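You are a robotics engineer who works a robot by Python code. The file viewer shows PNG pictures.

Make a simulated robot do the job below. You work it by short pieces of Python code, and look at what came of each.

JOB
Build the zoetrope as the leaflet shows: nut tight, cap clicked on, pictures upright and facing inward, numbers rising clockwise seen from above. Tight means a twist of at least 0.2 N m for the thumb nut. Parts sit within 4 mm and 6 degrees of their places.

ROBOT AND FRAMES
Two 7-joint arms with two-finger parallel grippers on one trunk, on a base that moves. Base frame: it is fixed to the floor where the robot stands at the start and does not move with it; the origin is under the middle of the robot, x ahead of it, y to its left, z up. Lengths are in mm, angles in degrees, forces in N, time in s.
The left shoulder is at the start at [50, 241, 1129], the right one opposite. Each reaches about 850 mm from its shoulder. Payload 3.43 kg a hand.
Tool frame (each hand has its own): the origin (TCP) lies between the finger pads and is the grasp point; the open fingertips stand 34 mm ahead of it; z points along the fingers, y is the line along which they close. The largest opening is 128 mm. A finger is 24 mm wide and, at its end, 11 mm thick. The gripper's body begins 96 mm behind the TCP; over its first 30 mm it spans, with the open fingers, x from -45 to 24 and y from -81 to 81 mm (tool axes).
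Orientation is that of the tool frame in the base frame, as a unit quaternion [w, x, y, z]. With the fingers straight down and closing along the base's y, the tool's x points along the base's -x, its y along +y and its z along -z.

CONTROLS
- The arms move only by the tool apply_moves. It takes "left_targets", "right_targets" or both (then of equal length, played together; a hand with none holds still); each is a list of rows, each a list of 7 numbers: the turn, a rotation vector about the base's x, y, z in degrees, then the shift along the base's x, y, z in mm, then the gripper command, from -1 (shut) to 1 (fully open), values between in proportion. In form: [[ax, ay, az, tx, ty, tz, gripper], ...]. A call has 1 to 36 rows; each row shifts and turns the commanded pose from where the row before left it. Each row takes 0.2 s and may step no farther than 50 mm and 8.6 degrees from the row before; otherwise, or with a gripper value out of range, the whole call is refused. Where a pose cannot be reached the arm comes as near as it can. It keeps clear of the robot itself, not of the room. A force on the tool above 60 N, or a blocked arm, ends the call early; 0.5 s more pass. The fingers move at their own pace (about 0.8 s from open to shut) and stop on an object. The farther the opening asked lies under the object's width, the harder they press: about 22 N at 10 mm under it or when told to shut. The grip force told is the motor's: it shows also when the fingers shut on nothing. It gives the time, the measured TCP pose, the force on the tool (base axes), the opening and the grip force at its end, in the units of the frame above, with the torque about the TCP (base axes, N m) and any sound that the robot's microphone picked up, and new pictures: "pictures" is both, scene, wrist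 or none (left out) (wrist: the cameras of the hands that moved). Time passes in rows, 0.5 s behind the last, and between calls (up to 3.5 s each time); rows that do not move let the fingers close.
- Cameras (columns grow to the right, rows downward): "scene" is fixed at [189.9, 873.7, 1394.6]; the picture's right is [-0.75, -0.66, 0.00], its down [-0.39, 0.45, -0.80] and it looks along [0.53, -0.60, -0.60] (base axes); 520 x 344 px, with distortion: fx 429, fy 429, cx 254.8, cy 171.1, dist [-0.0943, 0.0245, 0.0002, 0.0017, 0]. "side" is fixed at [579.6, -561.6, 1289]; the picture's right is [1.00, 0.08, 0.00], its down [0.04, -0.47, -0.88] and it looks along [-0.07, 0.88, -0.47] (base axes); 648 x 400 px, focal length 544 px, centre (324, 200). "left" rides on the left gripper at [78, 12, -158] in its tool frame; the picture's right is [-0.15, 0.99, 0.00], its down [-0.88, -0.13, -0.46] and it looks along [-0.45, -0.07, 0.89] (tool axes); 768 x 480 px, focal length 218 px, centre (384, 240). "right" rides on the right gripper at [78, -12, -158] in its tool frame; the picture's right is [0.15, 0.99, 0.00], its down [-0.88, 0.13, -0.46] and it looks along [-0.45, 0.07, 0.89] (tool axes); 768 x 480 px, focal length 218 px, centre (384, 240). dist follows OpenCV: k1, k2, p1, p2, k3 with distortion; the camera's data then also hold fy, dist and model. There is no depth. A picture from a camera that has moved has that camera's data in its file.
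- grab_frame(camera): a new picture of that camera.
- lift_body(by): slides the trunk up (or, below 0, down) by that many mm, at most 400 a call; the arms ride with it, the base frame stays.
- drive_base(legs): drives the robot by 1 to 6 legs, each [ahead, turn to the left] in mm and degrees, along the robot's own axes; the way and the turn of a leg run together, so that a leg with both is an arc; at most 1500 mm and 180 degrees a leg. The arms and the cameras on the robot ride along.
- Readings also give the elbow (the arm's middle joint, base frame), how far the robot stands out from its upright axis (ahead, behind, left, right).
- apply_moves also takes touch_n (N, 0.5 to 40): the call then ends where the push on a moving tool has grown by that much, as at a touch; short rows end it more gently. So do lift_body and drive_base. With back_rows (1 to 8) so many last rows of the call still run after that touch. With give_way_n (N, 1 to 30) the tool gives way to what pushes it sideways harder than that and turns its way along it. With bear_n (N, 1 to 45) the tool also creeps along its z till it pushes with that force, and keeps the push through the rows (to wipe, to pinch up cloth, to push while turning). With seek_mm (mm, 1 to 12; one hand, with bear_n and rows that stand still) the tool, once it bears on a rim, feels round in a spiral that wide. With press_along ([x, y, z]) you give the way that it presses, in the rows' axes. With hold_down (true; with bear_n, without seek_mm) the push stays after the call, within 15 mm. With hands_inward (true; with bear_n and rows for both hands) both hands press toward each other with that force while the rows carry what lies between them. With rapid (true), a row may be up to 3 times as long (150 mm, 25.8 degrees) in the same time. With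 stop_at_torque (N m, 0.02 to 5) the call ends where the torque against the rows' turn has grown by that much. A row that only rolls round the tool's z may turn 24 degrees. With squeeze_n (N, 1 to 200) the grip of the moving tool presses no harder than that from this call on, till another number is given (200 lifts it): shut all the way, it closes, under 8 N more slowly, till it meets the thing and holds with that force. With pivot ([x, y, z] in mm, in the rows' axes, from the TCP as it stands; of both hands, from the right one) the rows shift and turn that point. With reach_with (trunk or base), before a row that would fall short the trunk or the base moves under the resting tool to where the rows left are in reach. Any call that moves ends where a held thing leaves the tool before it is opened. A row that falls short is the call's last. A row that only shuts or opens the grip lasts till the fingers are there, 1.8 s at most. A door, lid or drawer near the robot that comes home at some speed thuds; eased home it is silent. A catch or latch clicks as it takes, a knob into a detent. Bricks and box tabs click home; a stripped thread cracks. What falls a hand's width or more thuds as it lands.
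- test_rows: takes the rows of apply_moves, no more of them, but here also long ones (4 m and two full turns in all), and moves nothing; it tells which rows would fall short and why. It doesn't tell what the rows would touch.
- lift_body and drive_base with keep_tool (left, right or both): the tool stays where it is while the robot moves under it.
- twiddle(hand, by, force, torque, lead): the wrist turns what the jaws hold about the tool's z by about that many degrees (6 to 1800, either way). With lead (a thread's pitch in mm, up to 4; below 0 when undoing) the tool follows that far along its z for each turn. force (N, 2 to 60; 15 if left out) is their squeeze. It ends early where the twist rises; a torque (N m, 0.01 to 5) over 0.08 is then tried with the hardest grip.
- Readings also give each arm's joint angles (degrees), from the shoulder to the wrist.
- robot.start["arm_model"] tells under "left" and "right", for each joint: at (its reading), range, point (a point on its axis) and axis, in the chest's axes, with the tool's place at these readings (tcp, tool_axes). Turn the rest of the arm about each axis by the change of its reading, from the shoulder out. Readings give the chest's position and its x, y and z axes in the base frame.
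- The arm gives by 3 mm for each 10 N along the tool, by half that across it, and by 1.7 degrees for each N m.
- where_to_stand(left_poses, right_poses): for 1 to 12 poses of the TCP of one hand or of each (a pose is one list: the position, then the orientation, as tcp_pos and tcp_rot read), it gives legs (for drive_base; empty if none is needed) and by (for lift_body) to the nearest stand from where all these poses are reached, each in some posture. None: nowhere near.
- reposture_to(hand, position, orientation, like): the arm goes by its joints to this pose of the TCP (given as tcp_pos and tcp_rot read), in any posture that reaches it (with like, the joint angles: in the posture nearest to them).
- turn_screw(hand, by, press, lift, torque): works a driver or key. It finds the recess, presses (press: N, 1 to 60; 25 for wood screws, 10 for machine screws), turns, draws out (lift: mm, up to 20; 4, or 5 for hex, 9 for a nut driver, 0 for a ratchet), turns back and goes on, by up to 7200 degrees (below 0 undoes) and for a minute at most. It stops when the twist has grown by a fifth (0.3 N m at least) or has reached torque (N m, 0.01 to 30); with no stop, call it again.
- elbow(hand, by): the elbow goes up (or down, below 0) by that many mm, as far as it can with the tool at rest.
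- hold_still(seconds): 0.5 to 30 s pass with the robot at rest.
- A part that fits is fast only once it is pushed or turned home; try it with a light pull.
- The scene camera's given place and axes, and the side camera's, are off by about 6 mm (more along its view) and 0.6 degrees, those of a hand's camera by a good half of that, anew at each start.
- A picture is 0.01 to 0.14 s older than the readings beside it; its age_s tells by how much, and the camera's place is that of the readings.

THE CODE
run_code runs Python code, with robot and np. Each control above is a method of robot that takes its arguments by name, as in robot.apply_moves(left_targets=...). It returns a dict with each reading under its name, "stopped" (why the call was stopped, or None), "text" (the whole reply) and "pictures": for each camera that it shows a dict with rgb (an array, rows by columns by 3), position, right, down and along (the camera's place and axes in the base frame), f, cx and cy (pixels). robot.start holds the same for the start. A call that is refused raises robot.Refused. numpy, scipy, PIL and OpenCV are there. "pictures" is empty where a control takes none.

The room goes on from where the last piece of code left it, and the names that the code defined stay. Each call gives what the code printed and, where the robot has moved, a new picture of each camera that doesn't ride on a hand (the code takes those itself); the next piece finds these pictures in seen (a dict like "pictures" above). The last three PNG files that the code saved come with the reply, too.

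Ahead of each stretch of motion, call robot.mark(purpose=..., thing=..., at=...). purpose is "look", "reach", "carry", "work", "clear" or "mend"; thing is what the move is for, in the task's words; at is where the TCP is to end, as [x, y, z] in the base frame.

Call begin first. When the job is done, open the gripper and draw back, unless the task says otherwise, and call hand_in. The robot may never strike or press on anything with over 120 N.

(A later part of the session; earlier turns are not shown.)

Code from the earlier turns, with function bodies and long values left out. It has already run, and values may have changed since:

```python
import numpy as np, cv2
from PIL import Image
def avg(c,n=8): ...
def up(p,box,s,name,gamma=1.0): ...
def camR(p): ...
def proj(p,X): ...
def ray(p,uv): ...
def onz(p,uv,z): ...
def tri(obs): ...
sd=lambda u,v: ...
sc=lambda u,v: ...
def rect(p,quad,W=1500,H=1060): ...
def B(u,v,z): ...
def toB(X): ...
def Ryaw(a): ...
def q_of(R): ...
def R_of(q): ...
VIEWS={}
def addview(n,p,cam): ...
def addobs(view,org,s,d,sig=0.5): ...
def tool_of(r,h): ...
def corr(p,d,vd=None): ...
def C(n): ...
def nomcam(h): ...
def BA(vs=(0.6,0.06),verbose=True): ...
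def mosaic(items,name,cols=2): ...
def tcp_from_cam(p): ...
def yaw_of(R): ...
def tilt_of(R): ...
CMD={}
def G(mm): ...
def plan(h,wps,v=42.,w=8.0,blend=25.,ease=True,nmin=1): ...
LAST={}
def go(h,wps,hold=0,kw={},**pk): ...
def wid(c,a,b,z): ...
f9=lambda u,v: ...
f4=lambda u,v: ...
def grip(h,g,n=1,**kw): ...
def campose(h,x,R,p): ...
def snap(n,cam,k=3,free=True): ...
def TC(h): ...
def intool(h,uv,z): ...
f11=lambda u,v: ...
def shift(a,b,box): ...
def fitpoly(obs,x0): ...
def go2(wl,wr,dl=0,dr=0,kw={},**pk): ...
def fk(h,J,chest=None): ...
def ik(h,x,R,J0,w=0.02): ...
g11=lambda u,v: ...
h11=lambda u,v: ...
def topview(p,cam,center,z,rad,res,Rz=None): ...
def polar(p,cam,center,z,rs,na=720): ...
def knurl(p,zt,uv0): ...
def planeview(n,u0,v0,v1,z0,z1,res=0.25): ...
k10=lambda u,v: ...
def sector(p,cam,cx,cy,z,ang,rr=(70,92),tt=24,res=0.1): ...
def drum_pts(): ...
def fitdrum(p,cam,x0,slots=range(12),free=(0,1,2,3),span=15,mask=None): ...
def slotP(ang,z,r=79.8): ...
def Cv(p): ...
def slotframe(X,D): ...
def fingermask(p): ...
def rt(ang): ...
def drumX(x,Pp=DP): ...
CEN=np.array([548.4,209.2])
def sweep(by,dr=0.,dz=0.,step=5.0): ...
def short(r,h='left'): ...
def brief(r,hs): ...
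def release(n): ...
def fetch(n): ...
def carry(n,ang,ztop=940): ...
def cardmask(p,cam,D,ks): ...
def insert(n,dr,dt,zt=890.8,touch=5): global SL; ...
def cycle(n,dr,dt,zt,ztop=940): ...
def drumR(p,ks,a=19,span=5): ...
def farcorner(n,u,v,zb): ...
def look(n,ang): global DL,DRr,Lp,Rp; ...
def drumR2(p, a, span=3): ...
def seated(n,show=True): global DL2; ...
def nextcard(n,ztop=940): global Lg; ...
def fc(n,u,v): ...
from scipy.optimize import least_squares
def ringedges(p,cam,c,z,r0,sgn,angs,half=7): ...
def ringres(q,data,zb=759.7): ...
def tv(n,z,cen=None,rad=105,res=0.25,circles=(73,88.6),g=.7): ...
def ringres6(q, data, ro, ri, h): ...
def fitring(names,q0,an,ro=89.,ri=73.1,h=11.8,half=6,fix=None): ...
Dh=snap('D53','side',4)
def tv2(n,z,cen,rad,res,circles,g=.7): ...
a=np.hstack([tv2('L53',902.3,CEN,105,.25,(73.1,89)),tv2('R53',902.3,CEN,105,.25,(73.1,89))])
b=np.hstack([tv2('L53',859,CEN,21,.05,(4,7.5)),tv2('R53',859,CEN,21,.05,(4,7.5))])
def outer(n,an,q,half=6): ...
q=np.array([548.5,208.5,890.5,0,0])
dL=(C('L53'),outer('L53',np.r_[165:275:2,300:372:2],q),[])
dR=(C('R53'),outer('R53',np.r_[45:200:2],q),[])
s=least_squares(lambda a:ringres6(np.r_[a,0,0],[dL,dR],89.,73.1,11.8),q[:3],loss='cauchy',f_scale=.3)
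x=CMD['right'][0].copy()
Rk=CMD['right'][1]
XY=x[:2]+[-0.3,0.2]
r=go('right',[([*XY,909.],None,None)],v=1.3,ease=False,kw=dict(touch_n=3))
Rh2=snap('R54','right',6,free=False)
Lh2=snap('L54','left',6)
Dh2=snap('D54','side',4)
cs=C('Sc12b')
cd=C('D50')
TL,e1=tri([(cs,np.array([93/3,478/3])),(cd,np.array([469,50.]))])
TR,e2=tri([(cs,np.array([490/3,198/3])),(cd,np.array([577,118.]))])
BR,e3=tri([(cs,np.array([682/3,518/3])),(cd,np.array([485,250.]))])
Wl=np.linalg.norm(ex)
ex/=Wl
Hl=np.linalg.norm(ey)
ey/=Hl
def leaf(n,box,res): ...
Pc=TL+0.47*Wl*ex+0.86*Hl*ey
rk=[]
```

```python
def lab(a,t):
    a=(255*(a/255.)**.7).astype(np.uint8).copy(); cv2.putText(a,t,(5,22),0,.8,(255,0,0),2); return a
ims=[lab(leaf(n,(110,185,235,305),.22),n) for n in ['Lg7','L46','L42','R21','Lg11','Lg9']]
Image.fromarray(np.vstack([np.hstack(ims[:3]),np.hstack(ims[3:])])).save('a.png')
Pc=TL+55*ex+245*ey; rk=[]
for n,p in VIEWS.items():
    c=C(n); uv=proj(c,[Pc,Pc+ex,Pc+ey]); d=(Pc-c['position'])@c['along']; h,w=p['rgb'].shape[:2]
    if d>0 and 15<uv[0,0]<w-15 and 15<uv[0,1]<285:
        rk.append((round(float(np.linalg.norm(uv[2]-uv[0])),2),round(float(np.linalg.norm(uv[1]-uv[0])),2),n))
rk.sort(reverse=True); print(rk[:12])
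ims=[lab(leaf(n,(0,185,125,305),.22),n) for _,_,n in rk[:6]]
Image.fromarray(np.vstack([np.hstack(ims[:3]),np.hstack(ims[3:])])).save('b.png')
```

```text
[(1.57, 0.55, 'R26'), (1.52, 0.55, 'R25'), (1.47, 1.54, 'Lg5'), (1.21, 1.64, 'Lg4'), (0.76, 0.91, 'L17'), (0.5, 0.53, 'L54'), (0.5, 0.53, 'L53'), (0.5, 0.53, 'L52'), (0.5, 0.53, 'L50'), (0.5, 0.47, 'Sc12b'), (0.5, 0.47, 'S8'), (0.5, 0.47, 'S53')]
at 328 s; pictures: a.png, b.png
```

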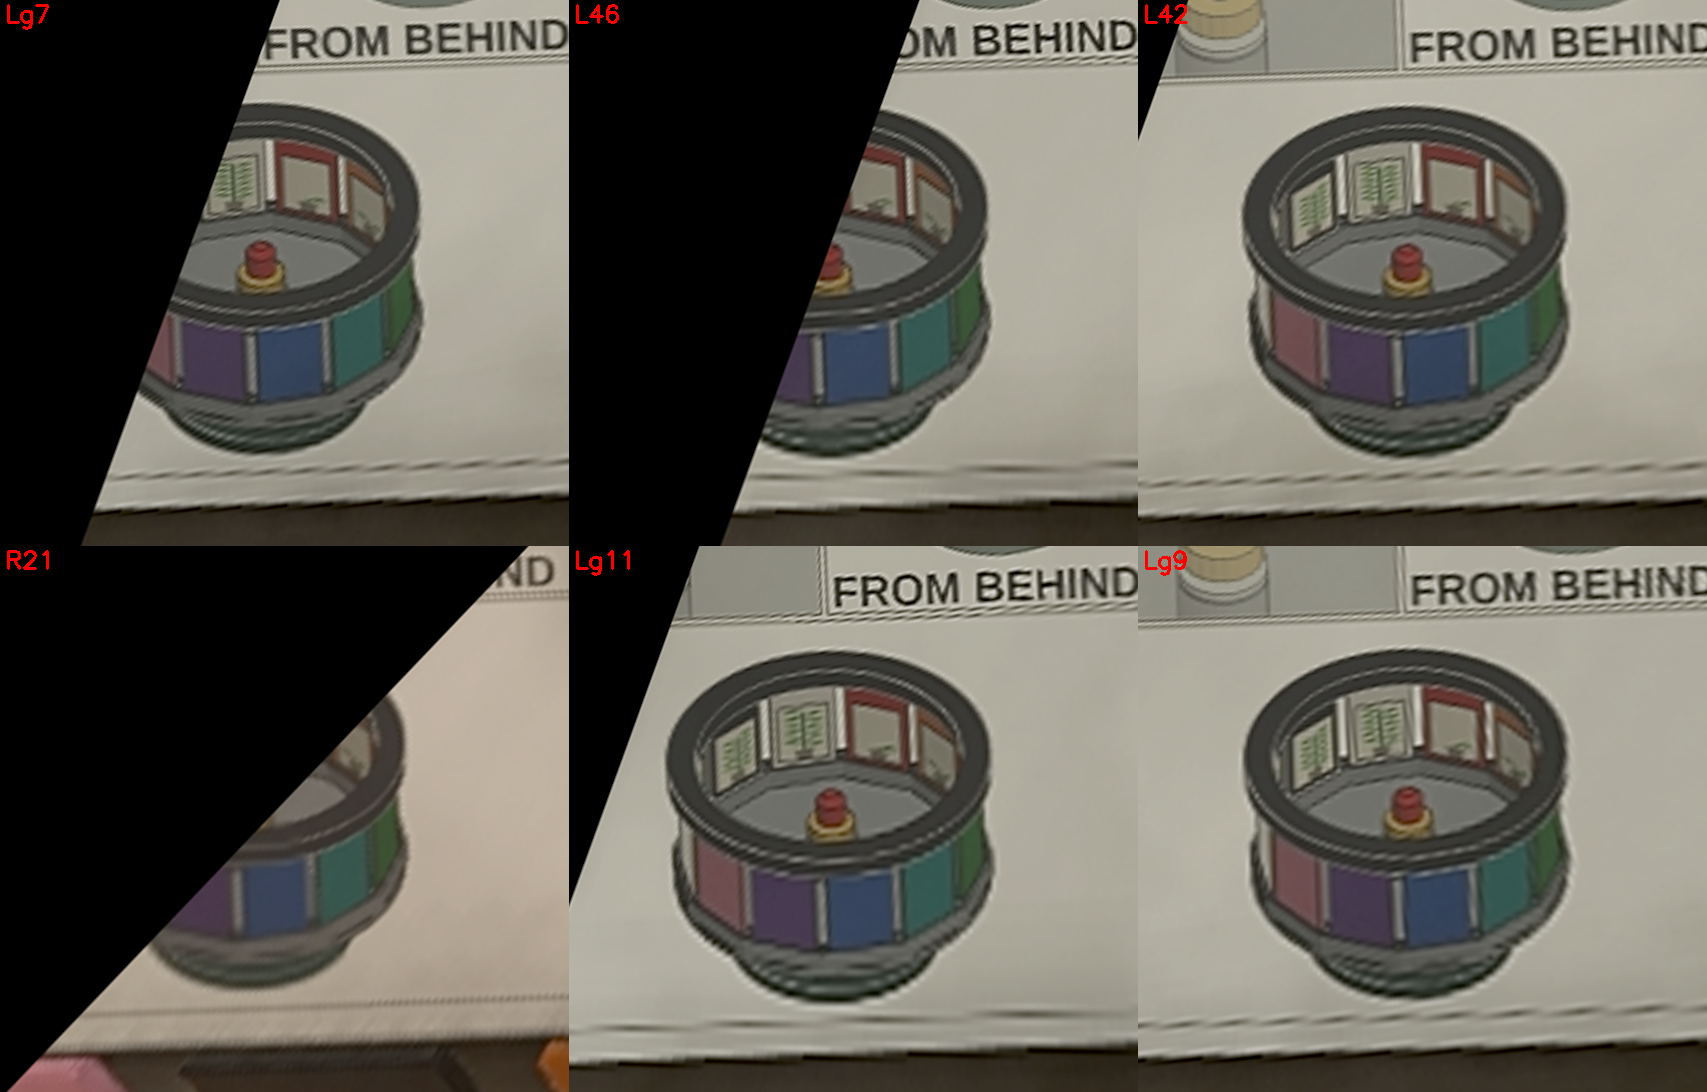

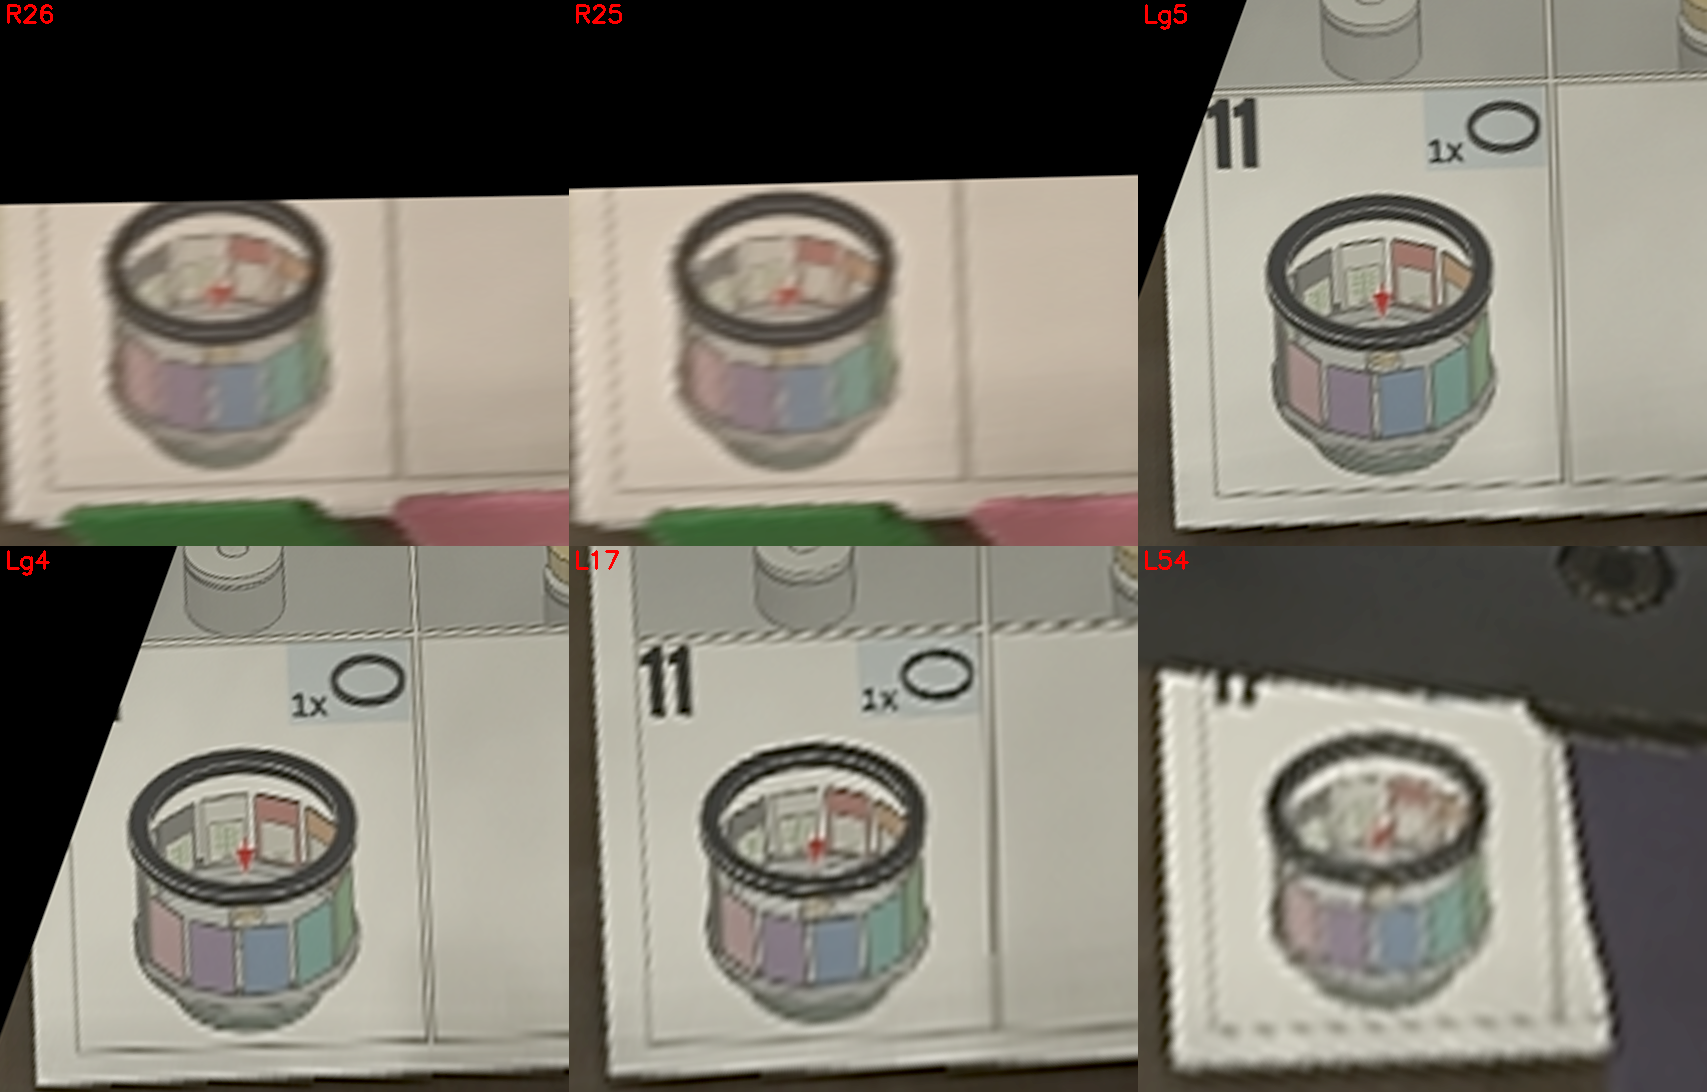

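```python
x=CMD['right'][0].copy()
robot.mark(purpose="work",thing="top ring",at=[float(x[0]),float(x[1]),911.])
a0=np.radians(19-90); rho=3.2
pts=[np.zeros(2),0.5*rho*np.array([np.cos(a0+.5),np.sin(a0+.5)])]+[rho*np.array([np.cos(a0-k*np.pi/4),np.sin(a0-k*np.pi/4)]) for k in range(0,16)]
pts+=[0.5*rho*np.array([np.cos(a0),np.sin(a0)]),np.zeros(2)]
rows=[[0,0,0,float(b[0]-a[0]),float(b[1]-a[1]),0,-1] for a,b in zip(pts,pts[1:])]+[[0,0,0,0,0,0,-1]]*3
r=robot.apply_moves(right_targets=rows,bear_n=2); LAST['r']=r; brief(r,['right']); print(r['text'][-900:]); print(r.get('right_mean force'))
CMD['right'][0]=np.array([x[0],x[1],r['right_tcp_pos'][2]+0.5])
Rh3=snap('R55','right',6,free=False); Lh3=snap('L55','left',6); Dh3=snap('D55','side',4)
print('ring bottom',Rh3['x']+Rh3['R'].apply([0.1,80.7,34.5]))
mosaic([(Rh3,(360,110,610,320),4,.7),(Lh3,(100,100,330,290),4,.7)],'a.png'); up(Dh3,(265,175,410,290),10,'c.png',.7)
```

```text
t 332.4 None tcp [573.8, 132.4, 910.0] F [-0.3, 0.1, 1.6] T [0.0, 0.04, -0.02] open 16.4 []

left_wrist_force: [0.0, -0.6, 0.0]
left_mean force: [0.2, 0.09, 0.26]
left_wrist_torque: [0.0, -0.05, 0.03]
left_opening: 40.2
left_grip_force: 0.0
left_joint angles: [91.5, 51.7, -75.4, 105.2, 95.0, -105.0, 45.0]
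left_elbow: [294.4, 564.9, 1145.7]
right_tcp_pos: [573.8, 132.4, 910.0]
right_tcp_rot: [0.001, -0.165, 0.986, 0.0]
right_wrist_force: [-0.3, 0.1, 1.6]
right_mean force: [0.11, -0.06, 1.75]
right_wrist_torque: [0.0, 0.04, -0.02]
right_opening: 16.4
right_grip_force: 21.8
right_joint angles: [86.9, 19.7, -84.8, 108.4, -91.6, 94.9, -91.1]
right_elbow: [645.8, -156.5, 1120.4]
right joints allow a turn about the tool's z of: [260.0, -80.0]
trunk travel left (down, up): [-306.0, 95.0]
robot x, y, heading: [205.9, 31.9, 19.3]
stands out: [490.0, 280.0, 540.0, 381.0]
chest position: [208.6, 36.5, 1134.3]
chest axes: [[0.9436, 0.331, 0.0001], [-0.331, 0.9436, 0.0], [-0.0001, 0.0, 1.0]]
[0.11, -0.06, 1.75]
R55 cam-cmd [-0.39  1.24 -0.18] read-cmd [-0.87  0.1  -0.5 ] yaw 18.97 tilt [ 0.17 -0.04]
L55 cam-cmd [-0.25 -0.54 -0.16] read-cmd [-0.23  1.26 -1.5 ] yaw 10.00 tilt [0.05 0.09]
ring bottom [547.82 209.23 875.52]
at 332 s; pictures: scene, side, a.png, c.png
```

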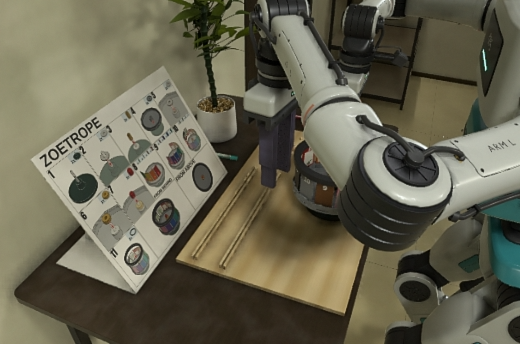

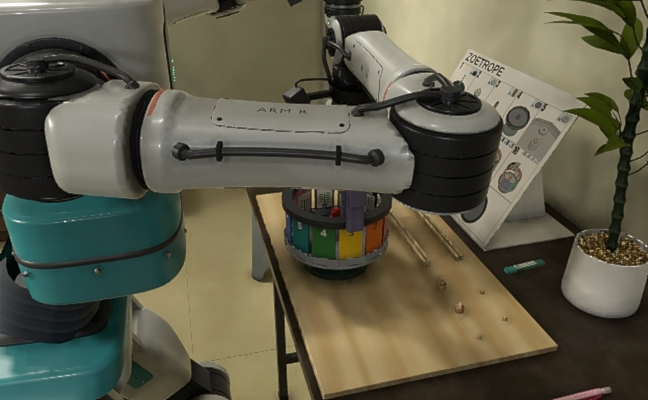

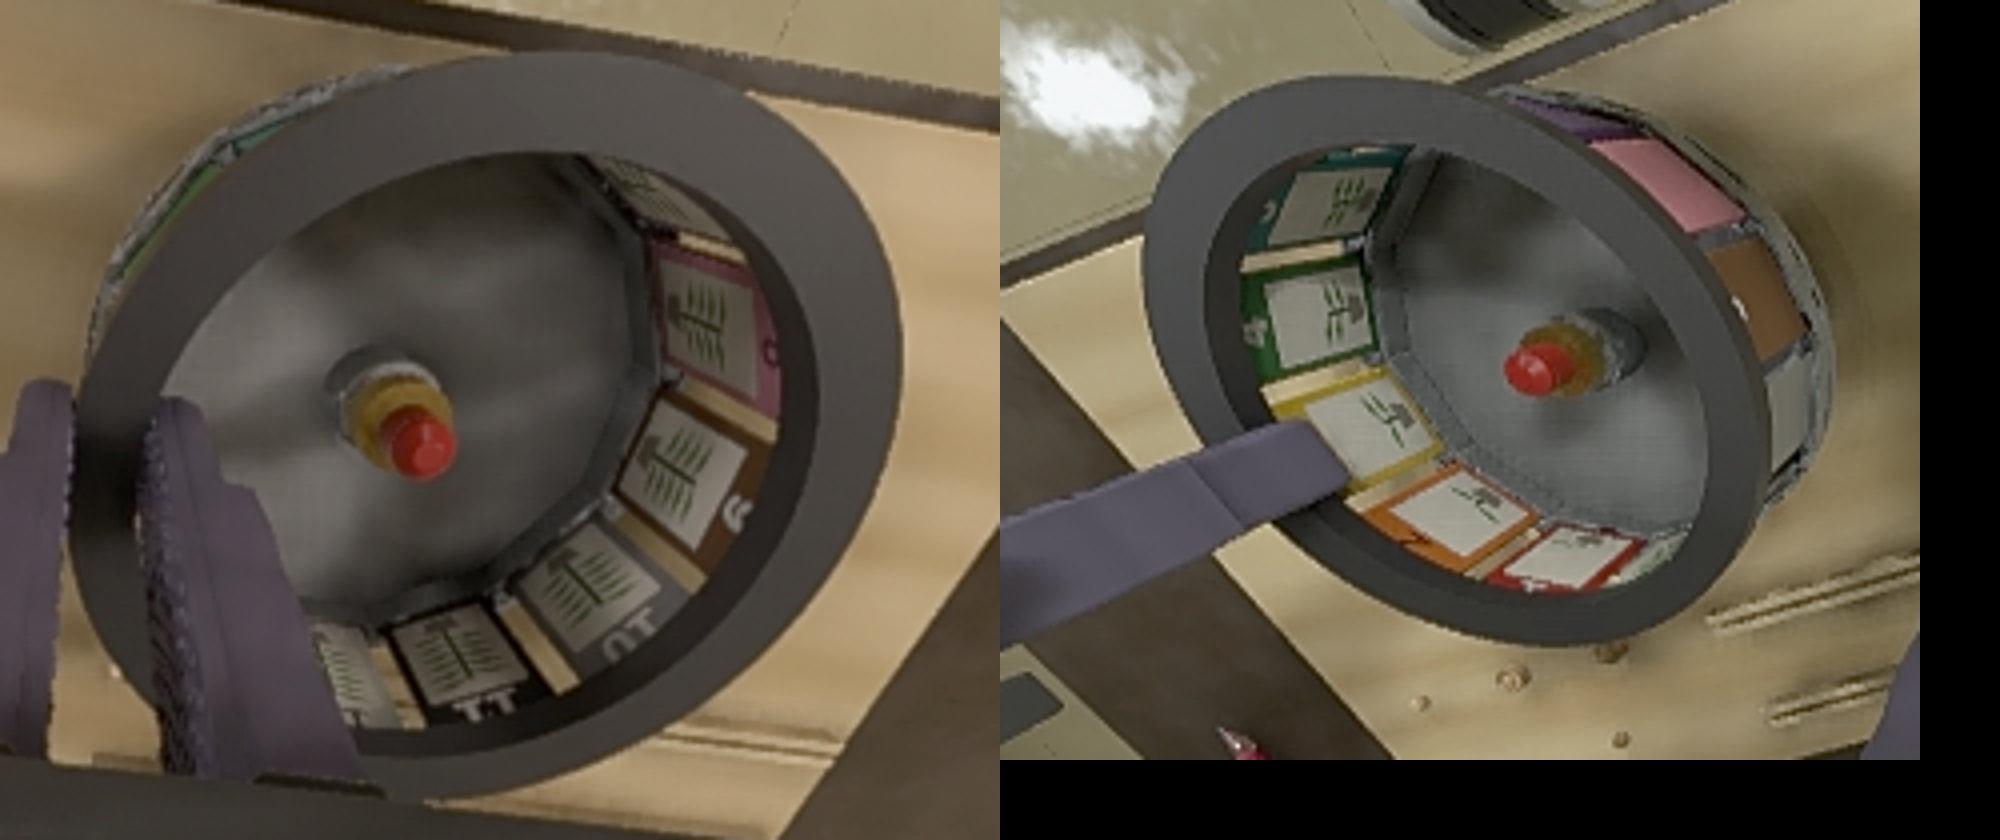

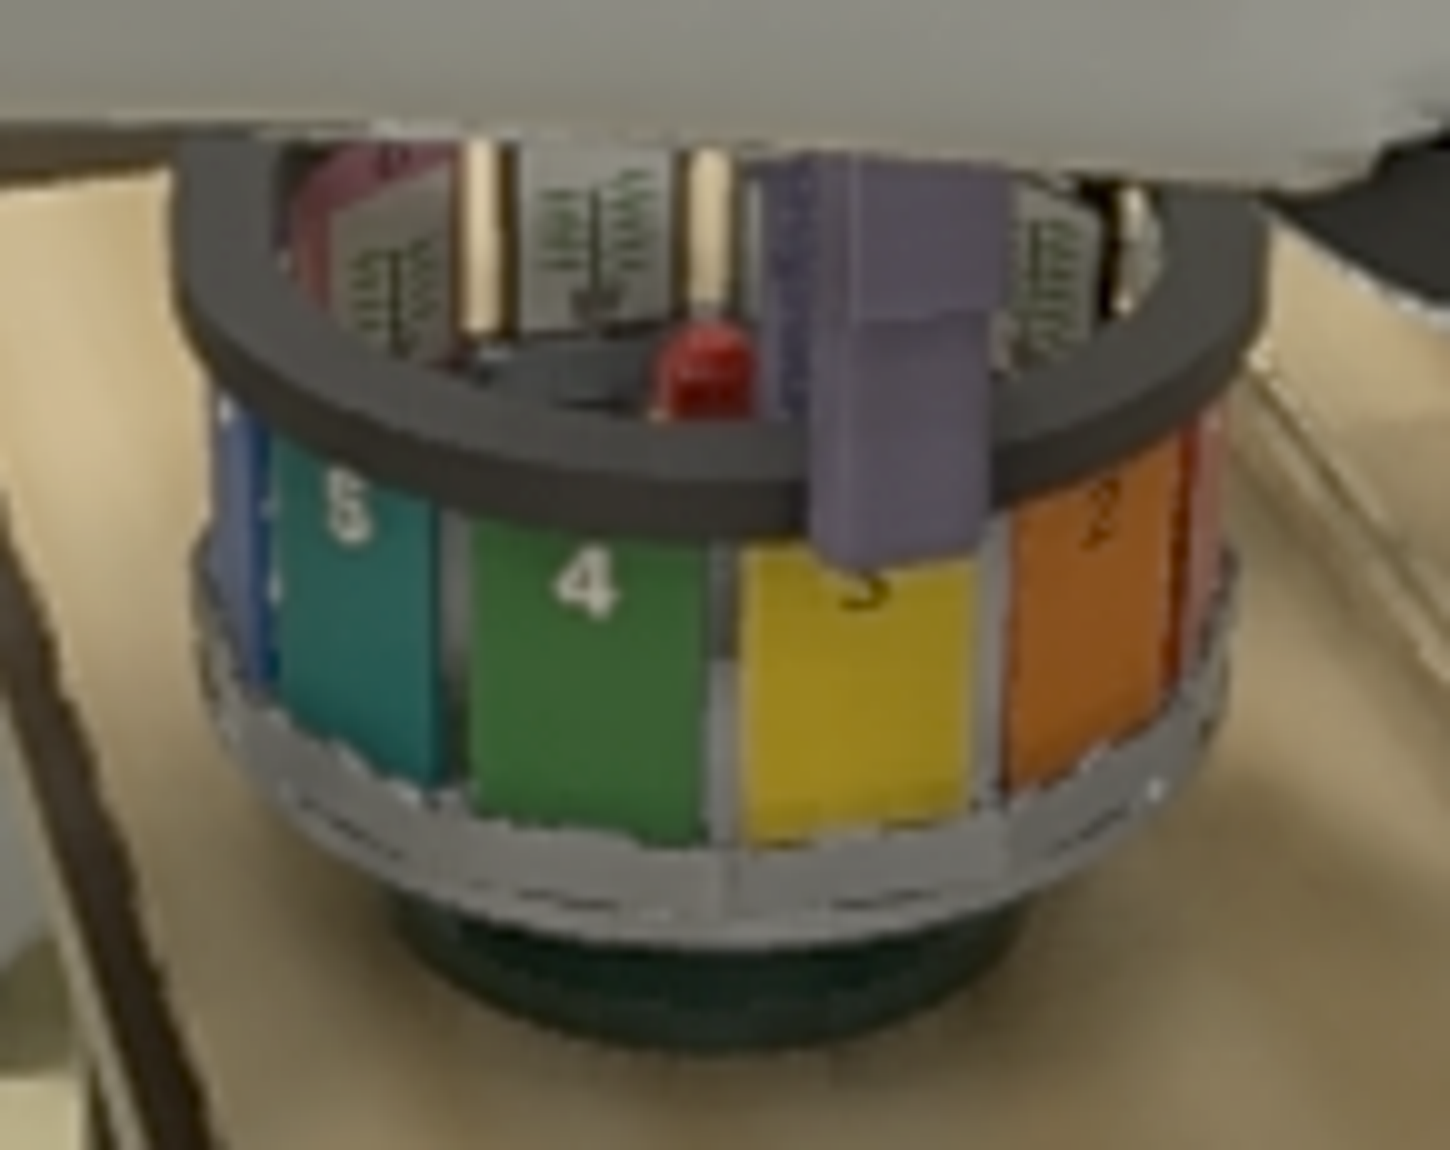

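```python
x=CMD['right'][0].copy(); RPK=B(60,-215,1000)
robot.mark(purpose="clear",thing="top ring",at=list(map(float,RPK)))
grip('right',G(34))
r=go('right',[([x[0],x[1],965],None,None),(RPK,None,G(60))],v=32)
Rf=snap('R56','right',6); Lf=snap('L56','left',6); Df=snap('D56','side',5); Sf=snap('S56','scene',5)
mosaic([(Rf,(460,50,720,260),4,.7),(Lf,(100,90,330,290),4,.7)],'a.png')
mosaic([(Df,(265,165,410,290),6,.7),(Sf,(270,120,390,230),7,.7)],'c.png')
Image.fromarray(np.hstack([tv('L56',887.5,circles=(73.1,89)),tv('R56',887.5,circles=(73.1,89))])).save('b.png')
```

```text
t 333.2 None tcp [574.0, 132.4, 908.3] F [0.1, -0.7, 0.1] T [0.01, 0.01, -0.02] open 34.6 []
  t 335.9 None tcp [665.6, 29.5, 998.8] F [0.6, 0.1, 0.4] T [0.0, -0.04, 0.05] open 60.3 []
R56 cam-cmd [-1.59 -0.08  0.16] read-cmd [-1.33 -1.15 -1.2 ] yaw 19.17 tilt [ 0.26 -0.45]
L56 cam-cmd [-0.15 -0.66 -0.16] read-cmd [-0.13  1.16 -1.5 ] yaw 9.99 tilt [0.05 0.09]
at 336 s; pictures: scene, side, c.png, b.png
```

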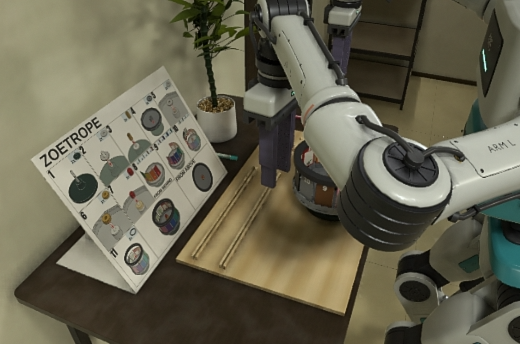

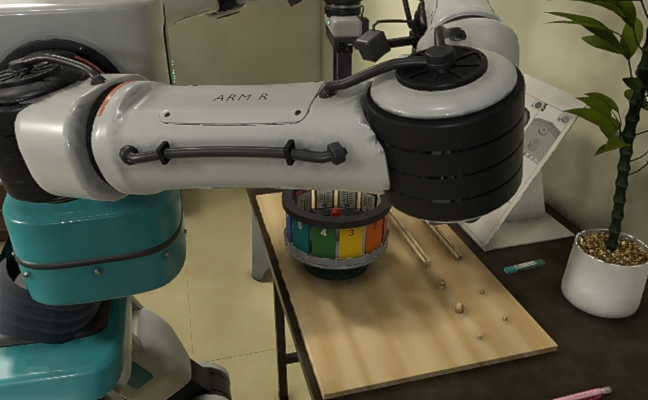

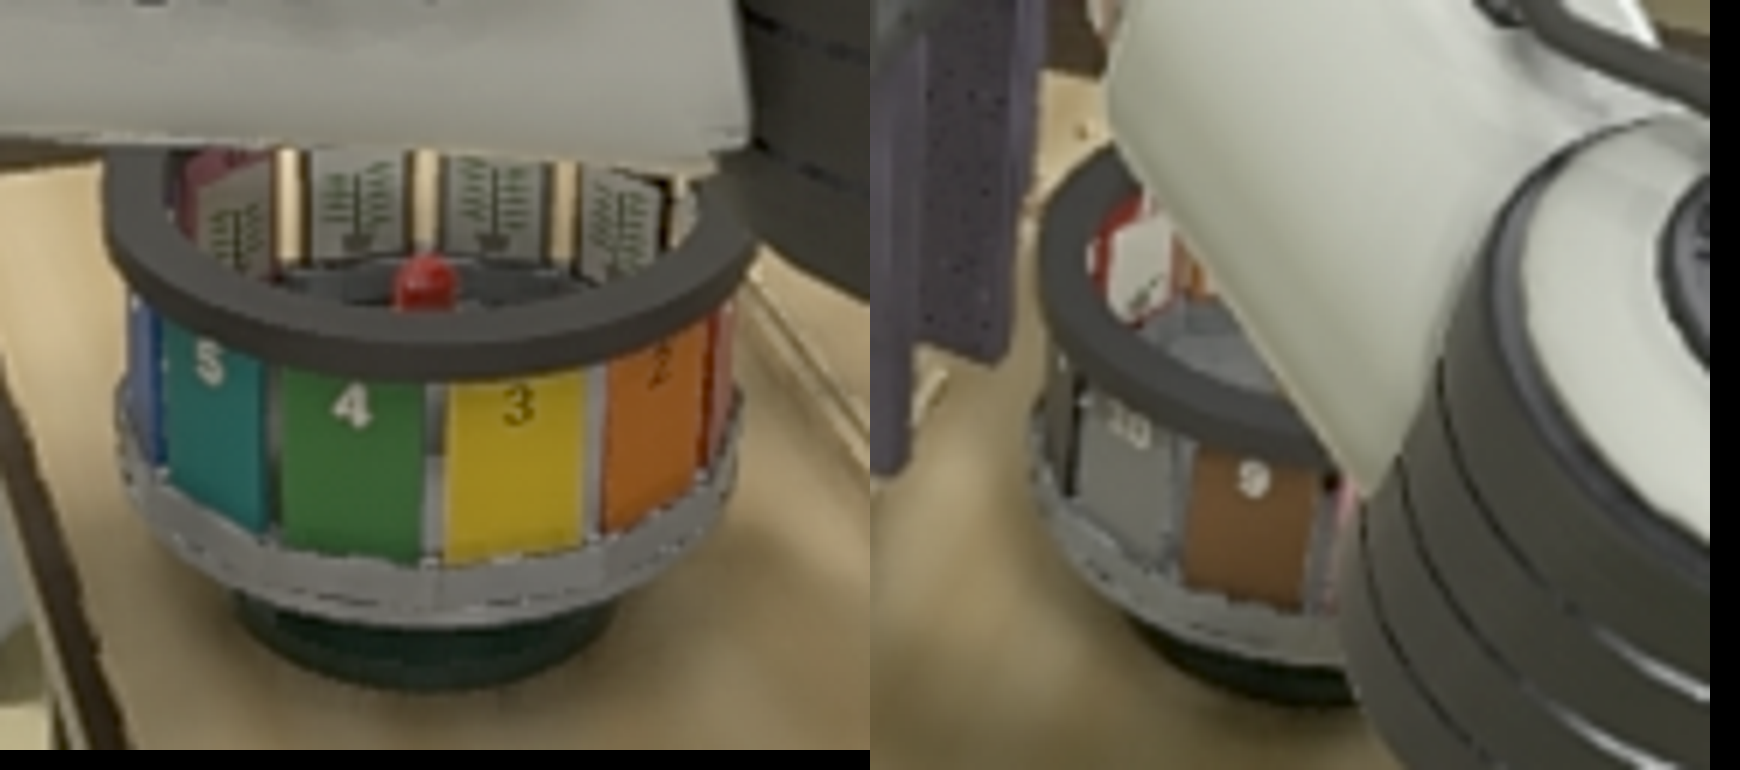

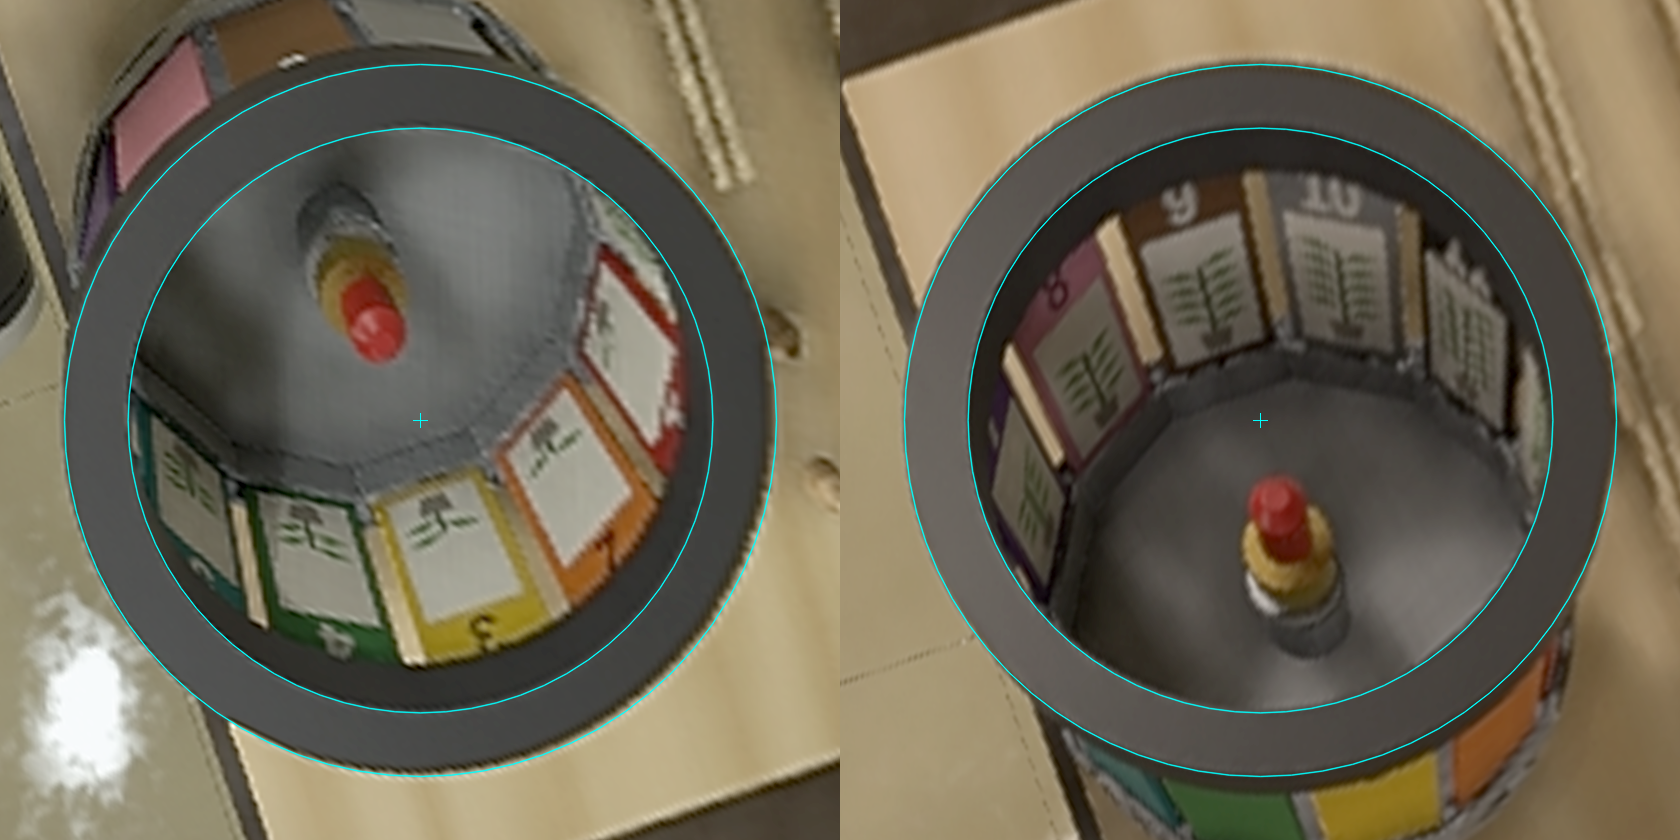

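```python
mosaic([(Rf,(460,50,720,260),3.6,.7),(Lf,(100,90,330,290),3.6,.7)],'f1.png')
mosaic([(VIEWS['S0'],(0,0,520,344),1.6,.8),(Sf,(0,0,520,344),1.6,.8),(VIEWS['D0'],(0,0,648,400),1.28,.8),(Df,(0,0,648,400),1.28,.8)],'f2.png')
q=np.array([548.,209.2,875.6,0,0])
dL=(C('L56'),outer('L56',np.r_[170:372:2],q),[]); dR=(C('R56'),outer('R56',np.r_[-30:215:2],q),[])
s=least_squares(lambda a:ringres6(a,[dL,dR],89.,73.1,11.8),q,loss='cauchy',f_scale=.3); print('ring x,y,bottom z,tilts',np.round(s.x,2),np.median(np.abs(s.fun)).round(2),len(s.fun))
```

```text
ring x,y,bottom z,tilts [548.01 209.79 875.81   0.03   0.07] 0.14 221
at 336 s; pictures: f1.png, f2.png
```

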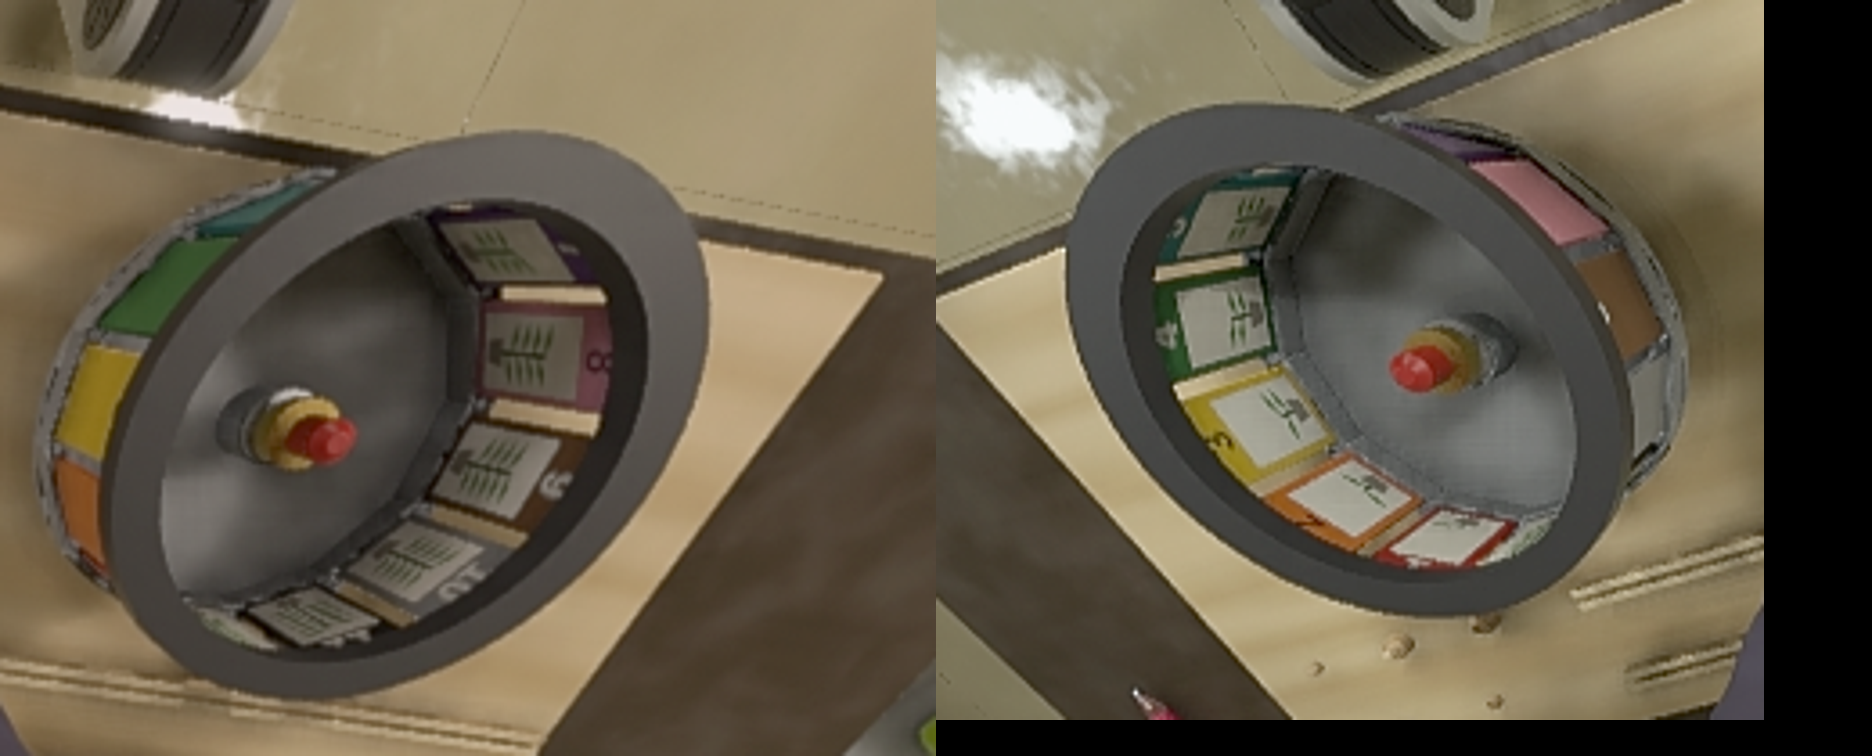

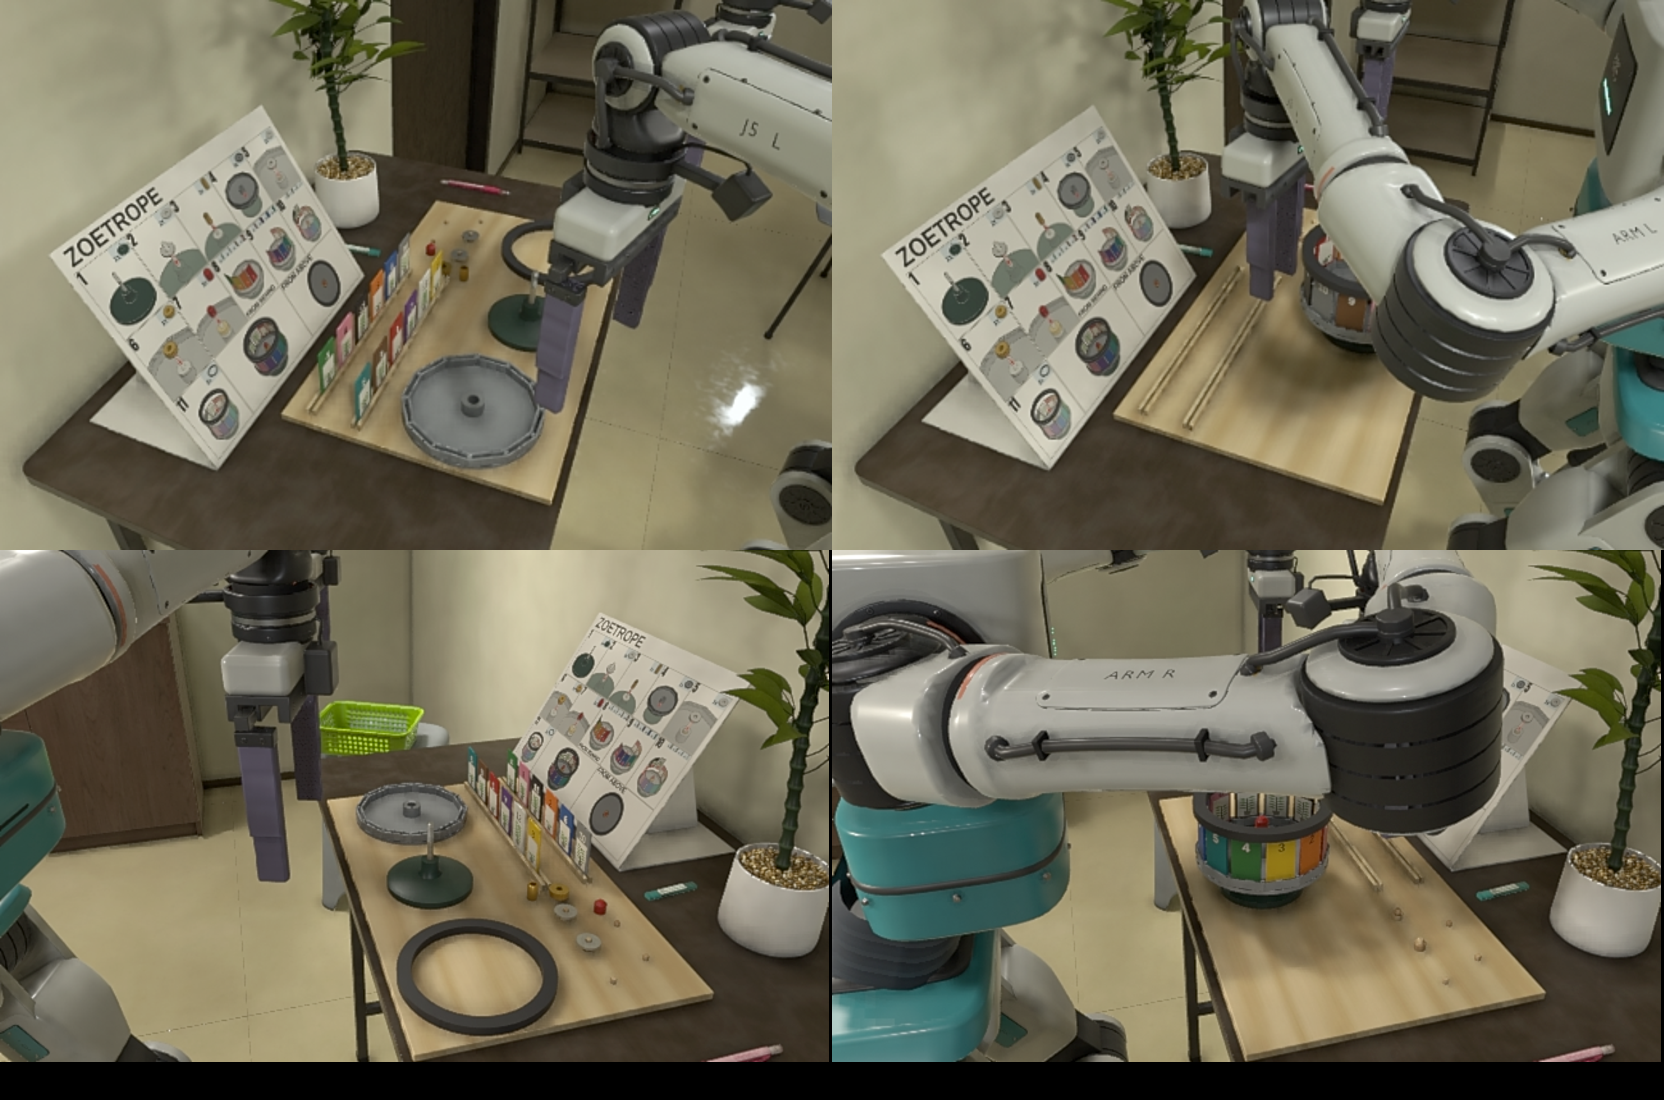

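Request:
hand_in()

```text
Handed in.
```

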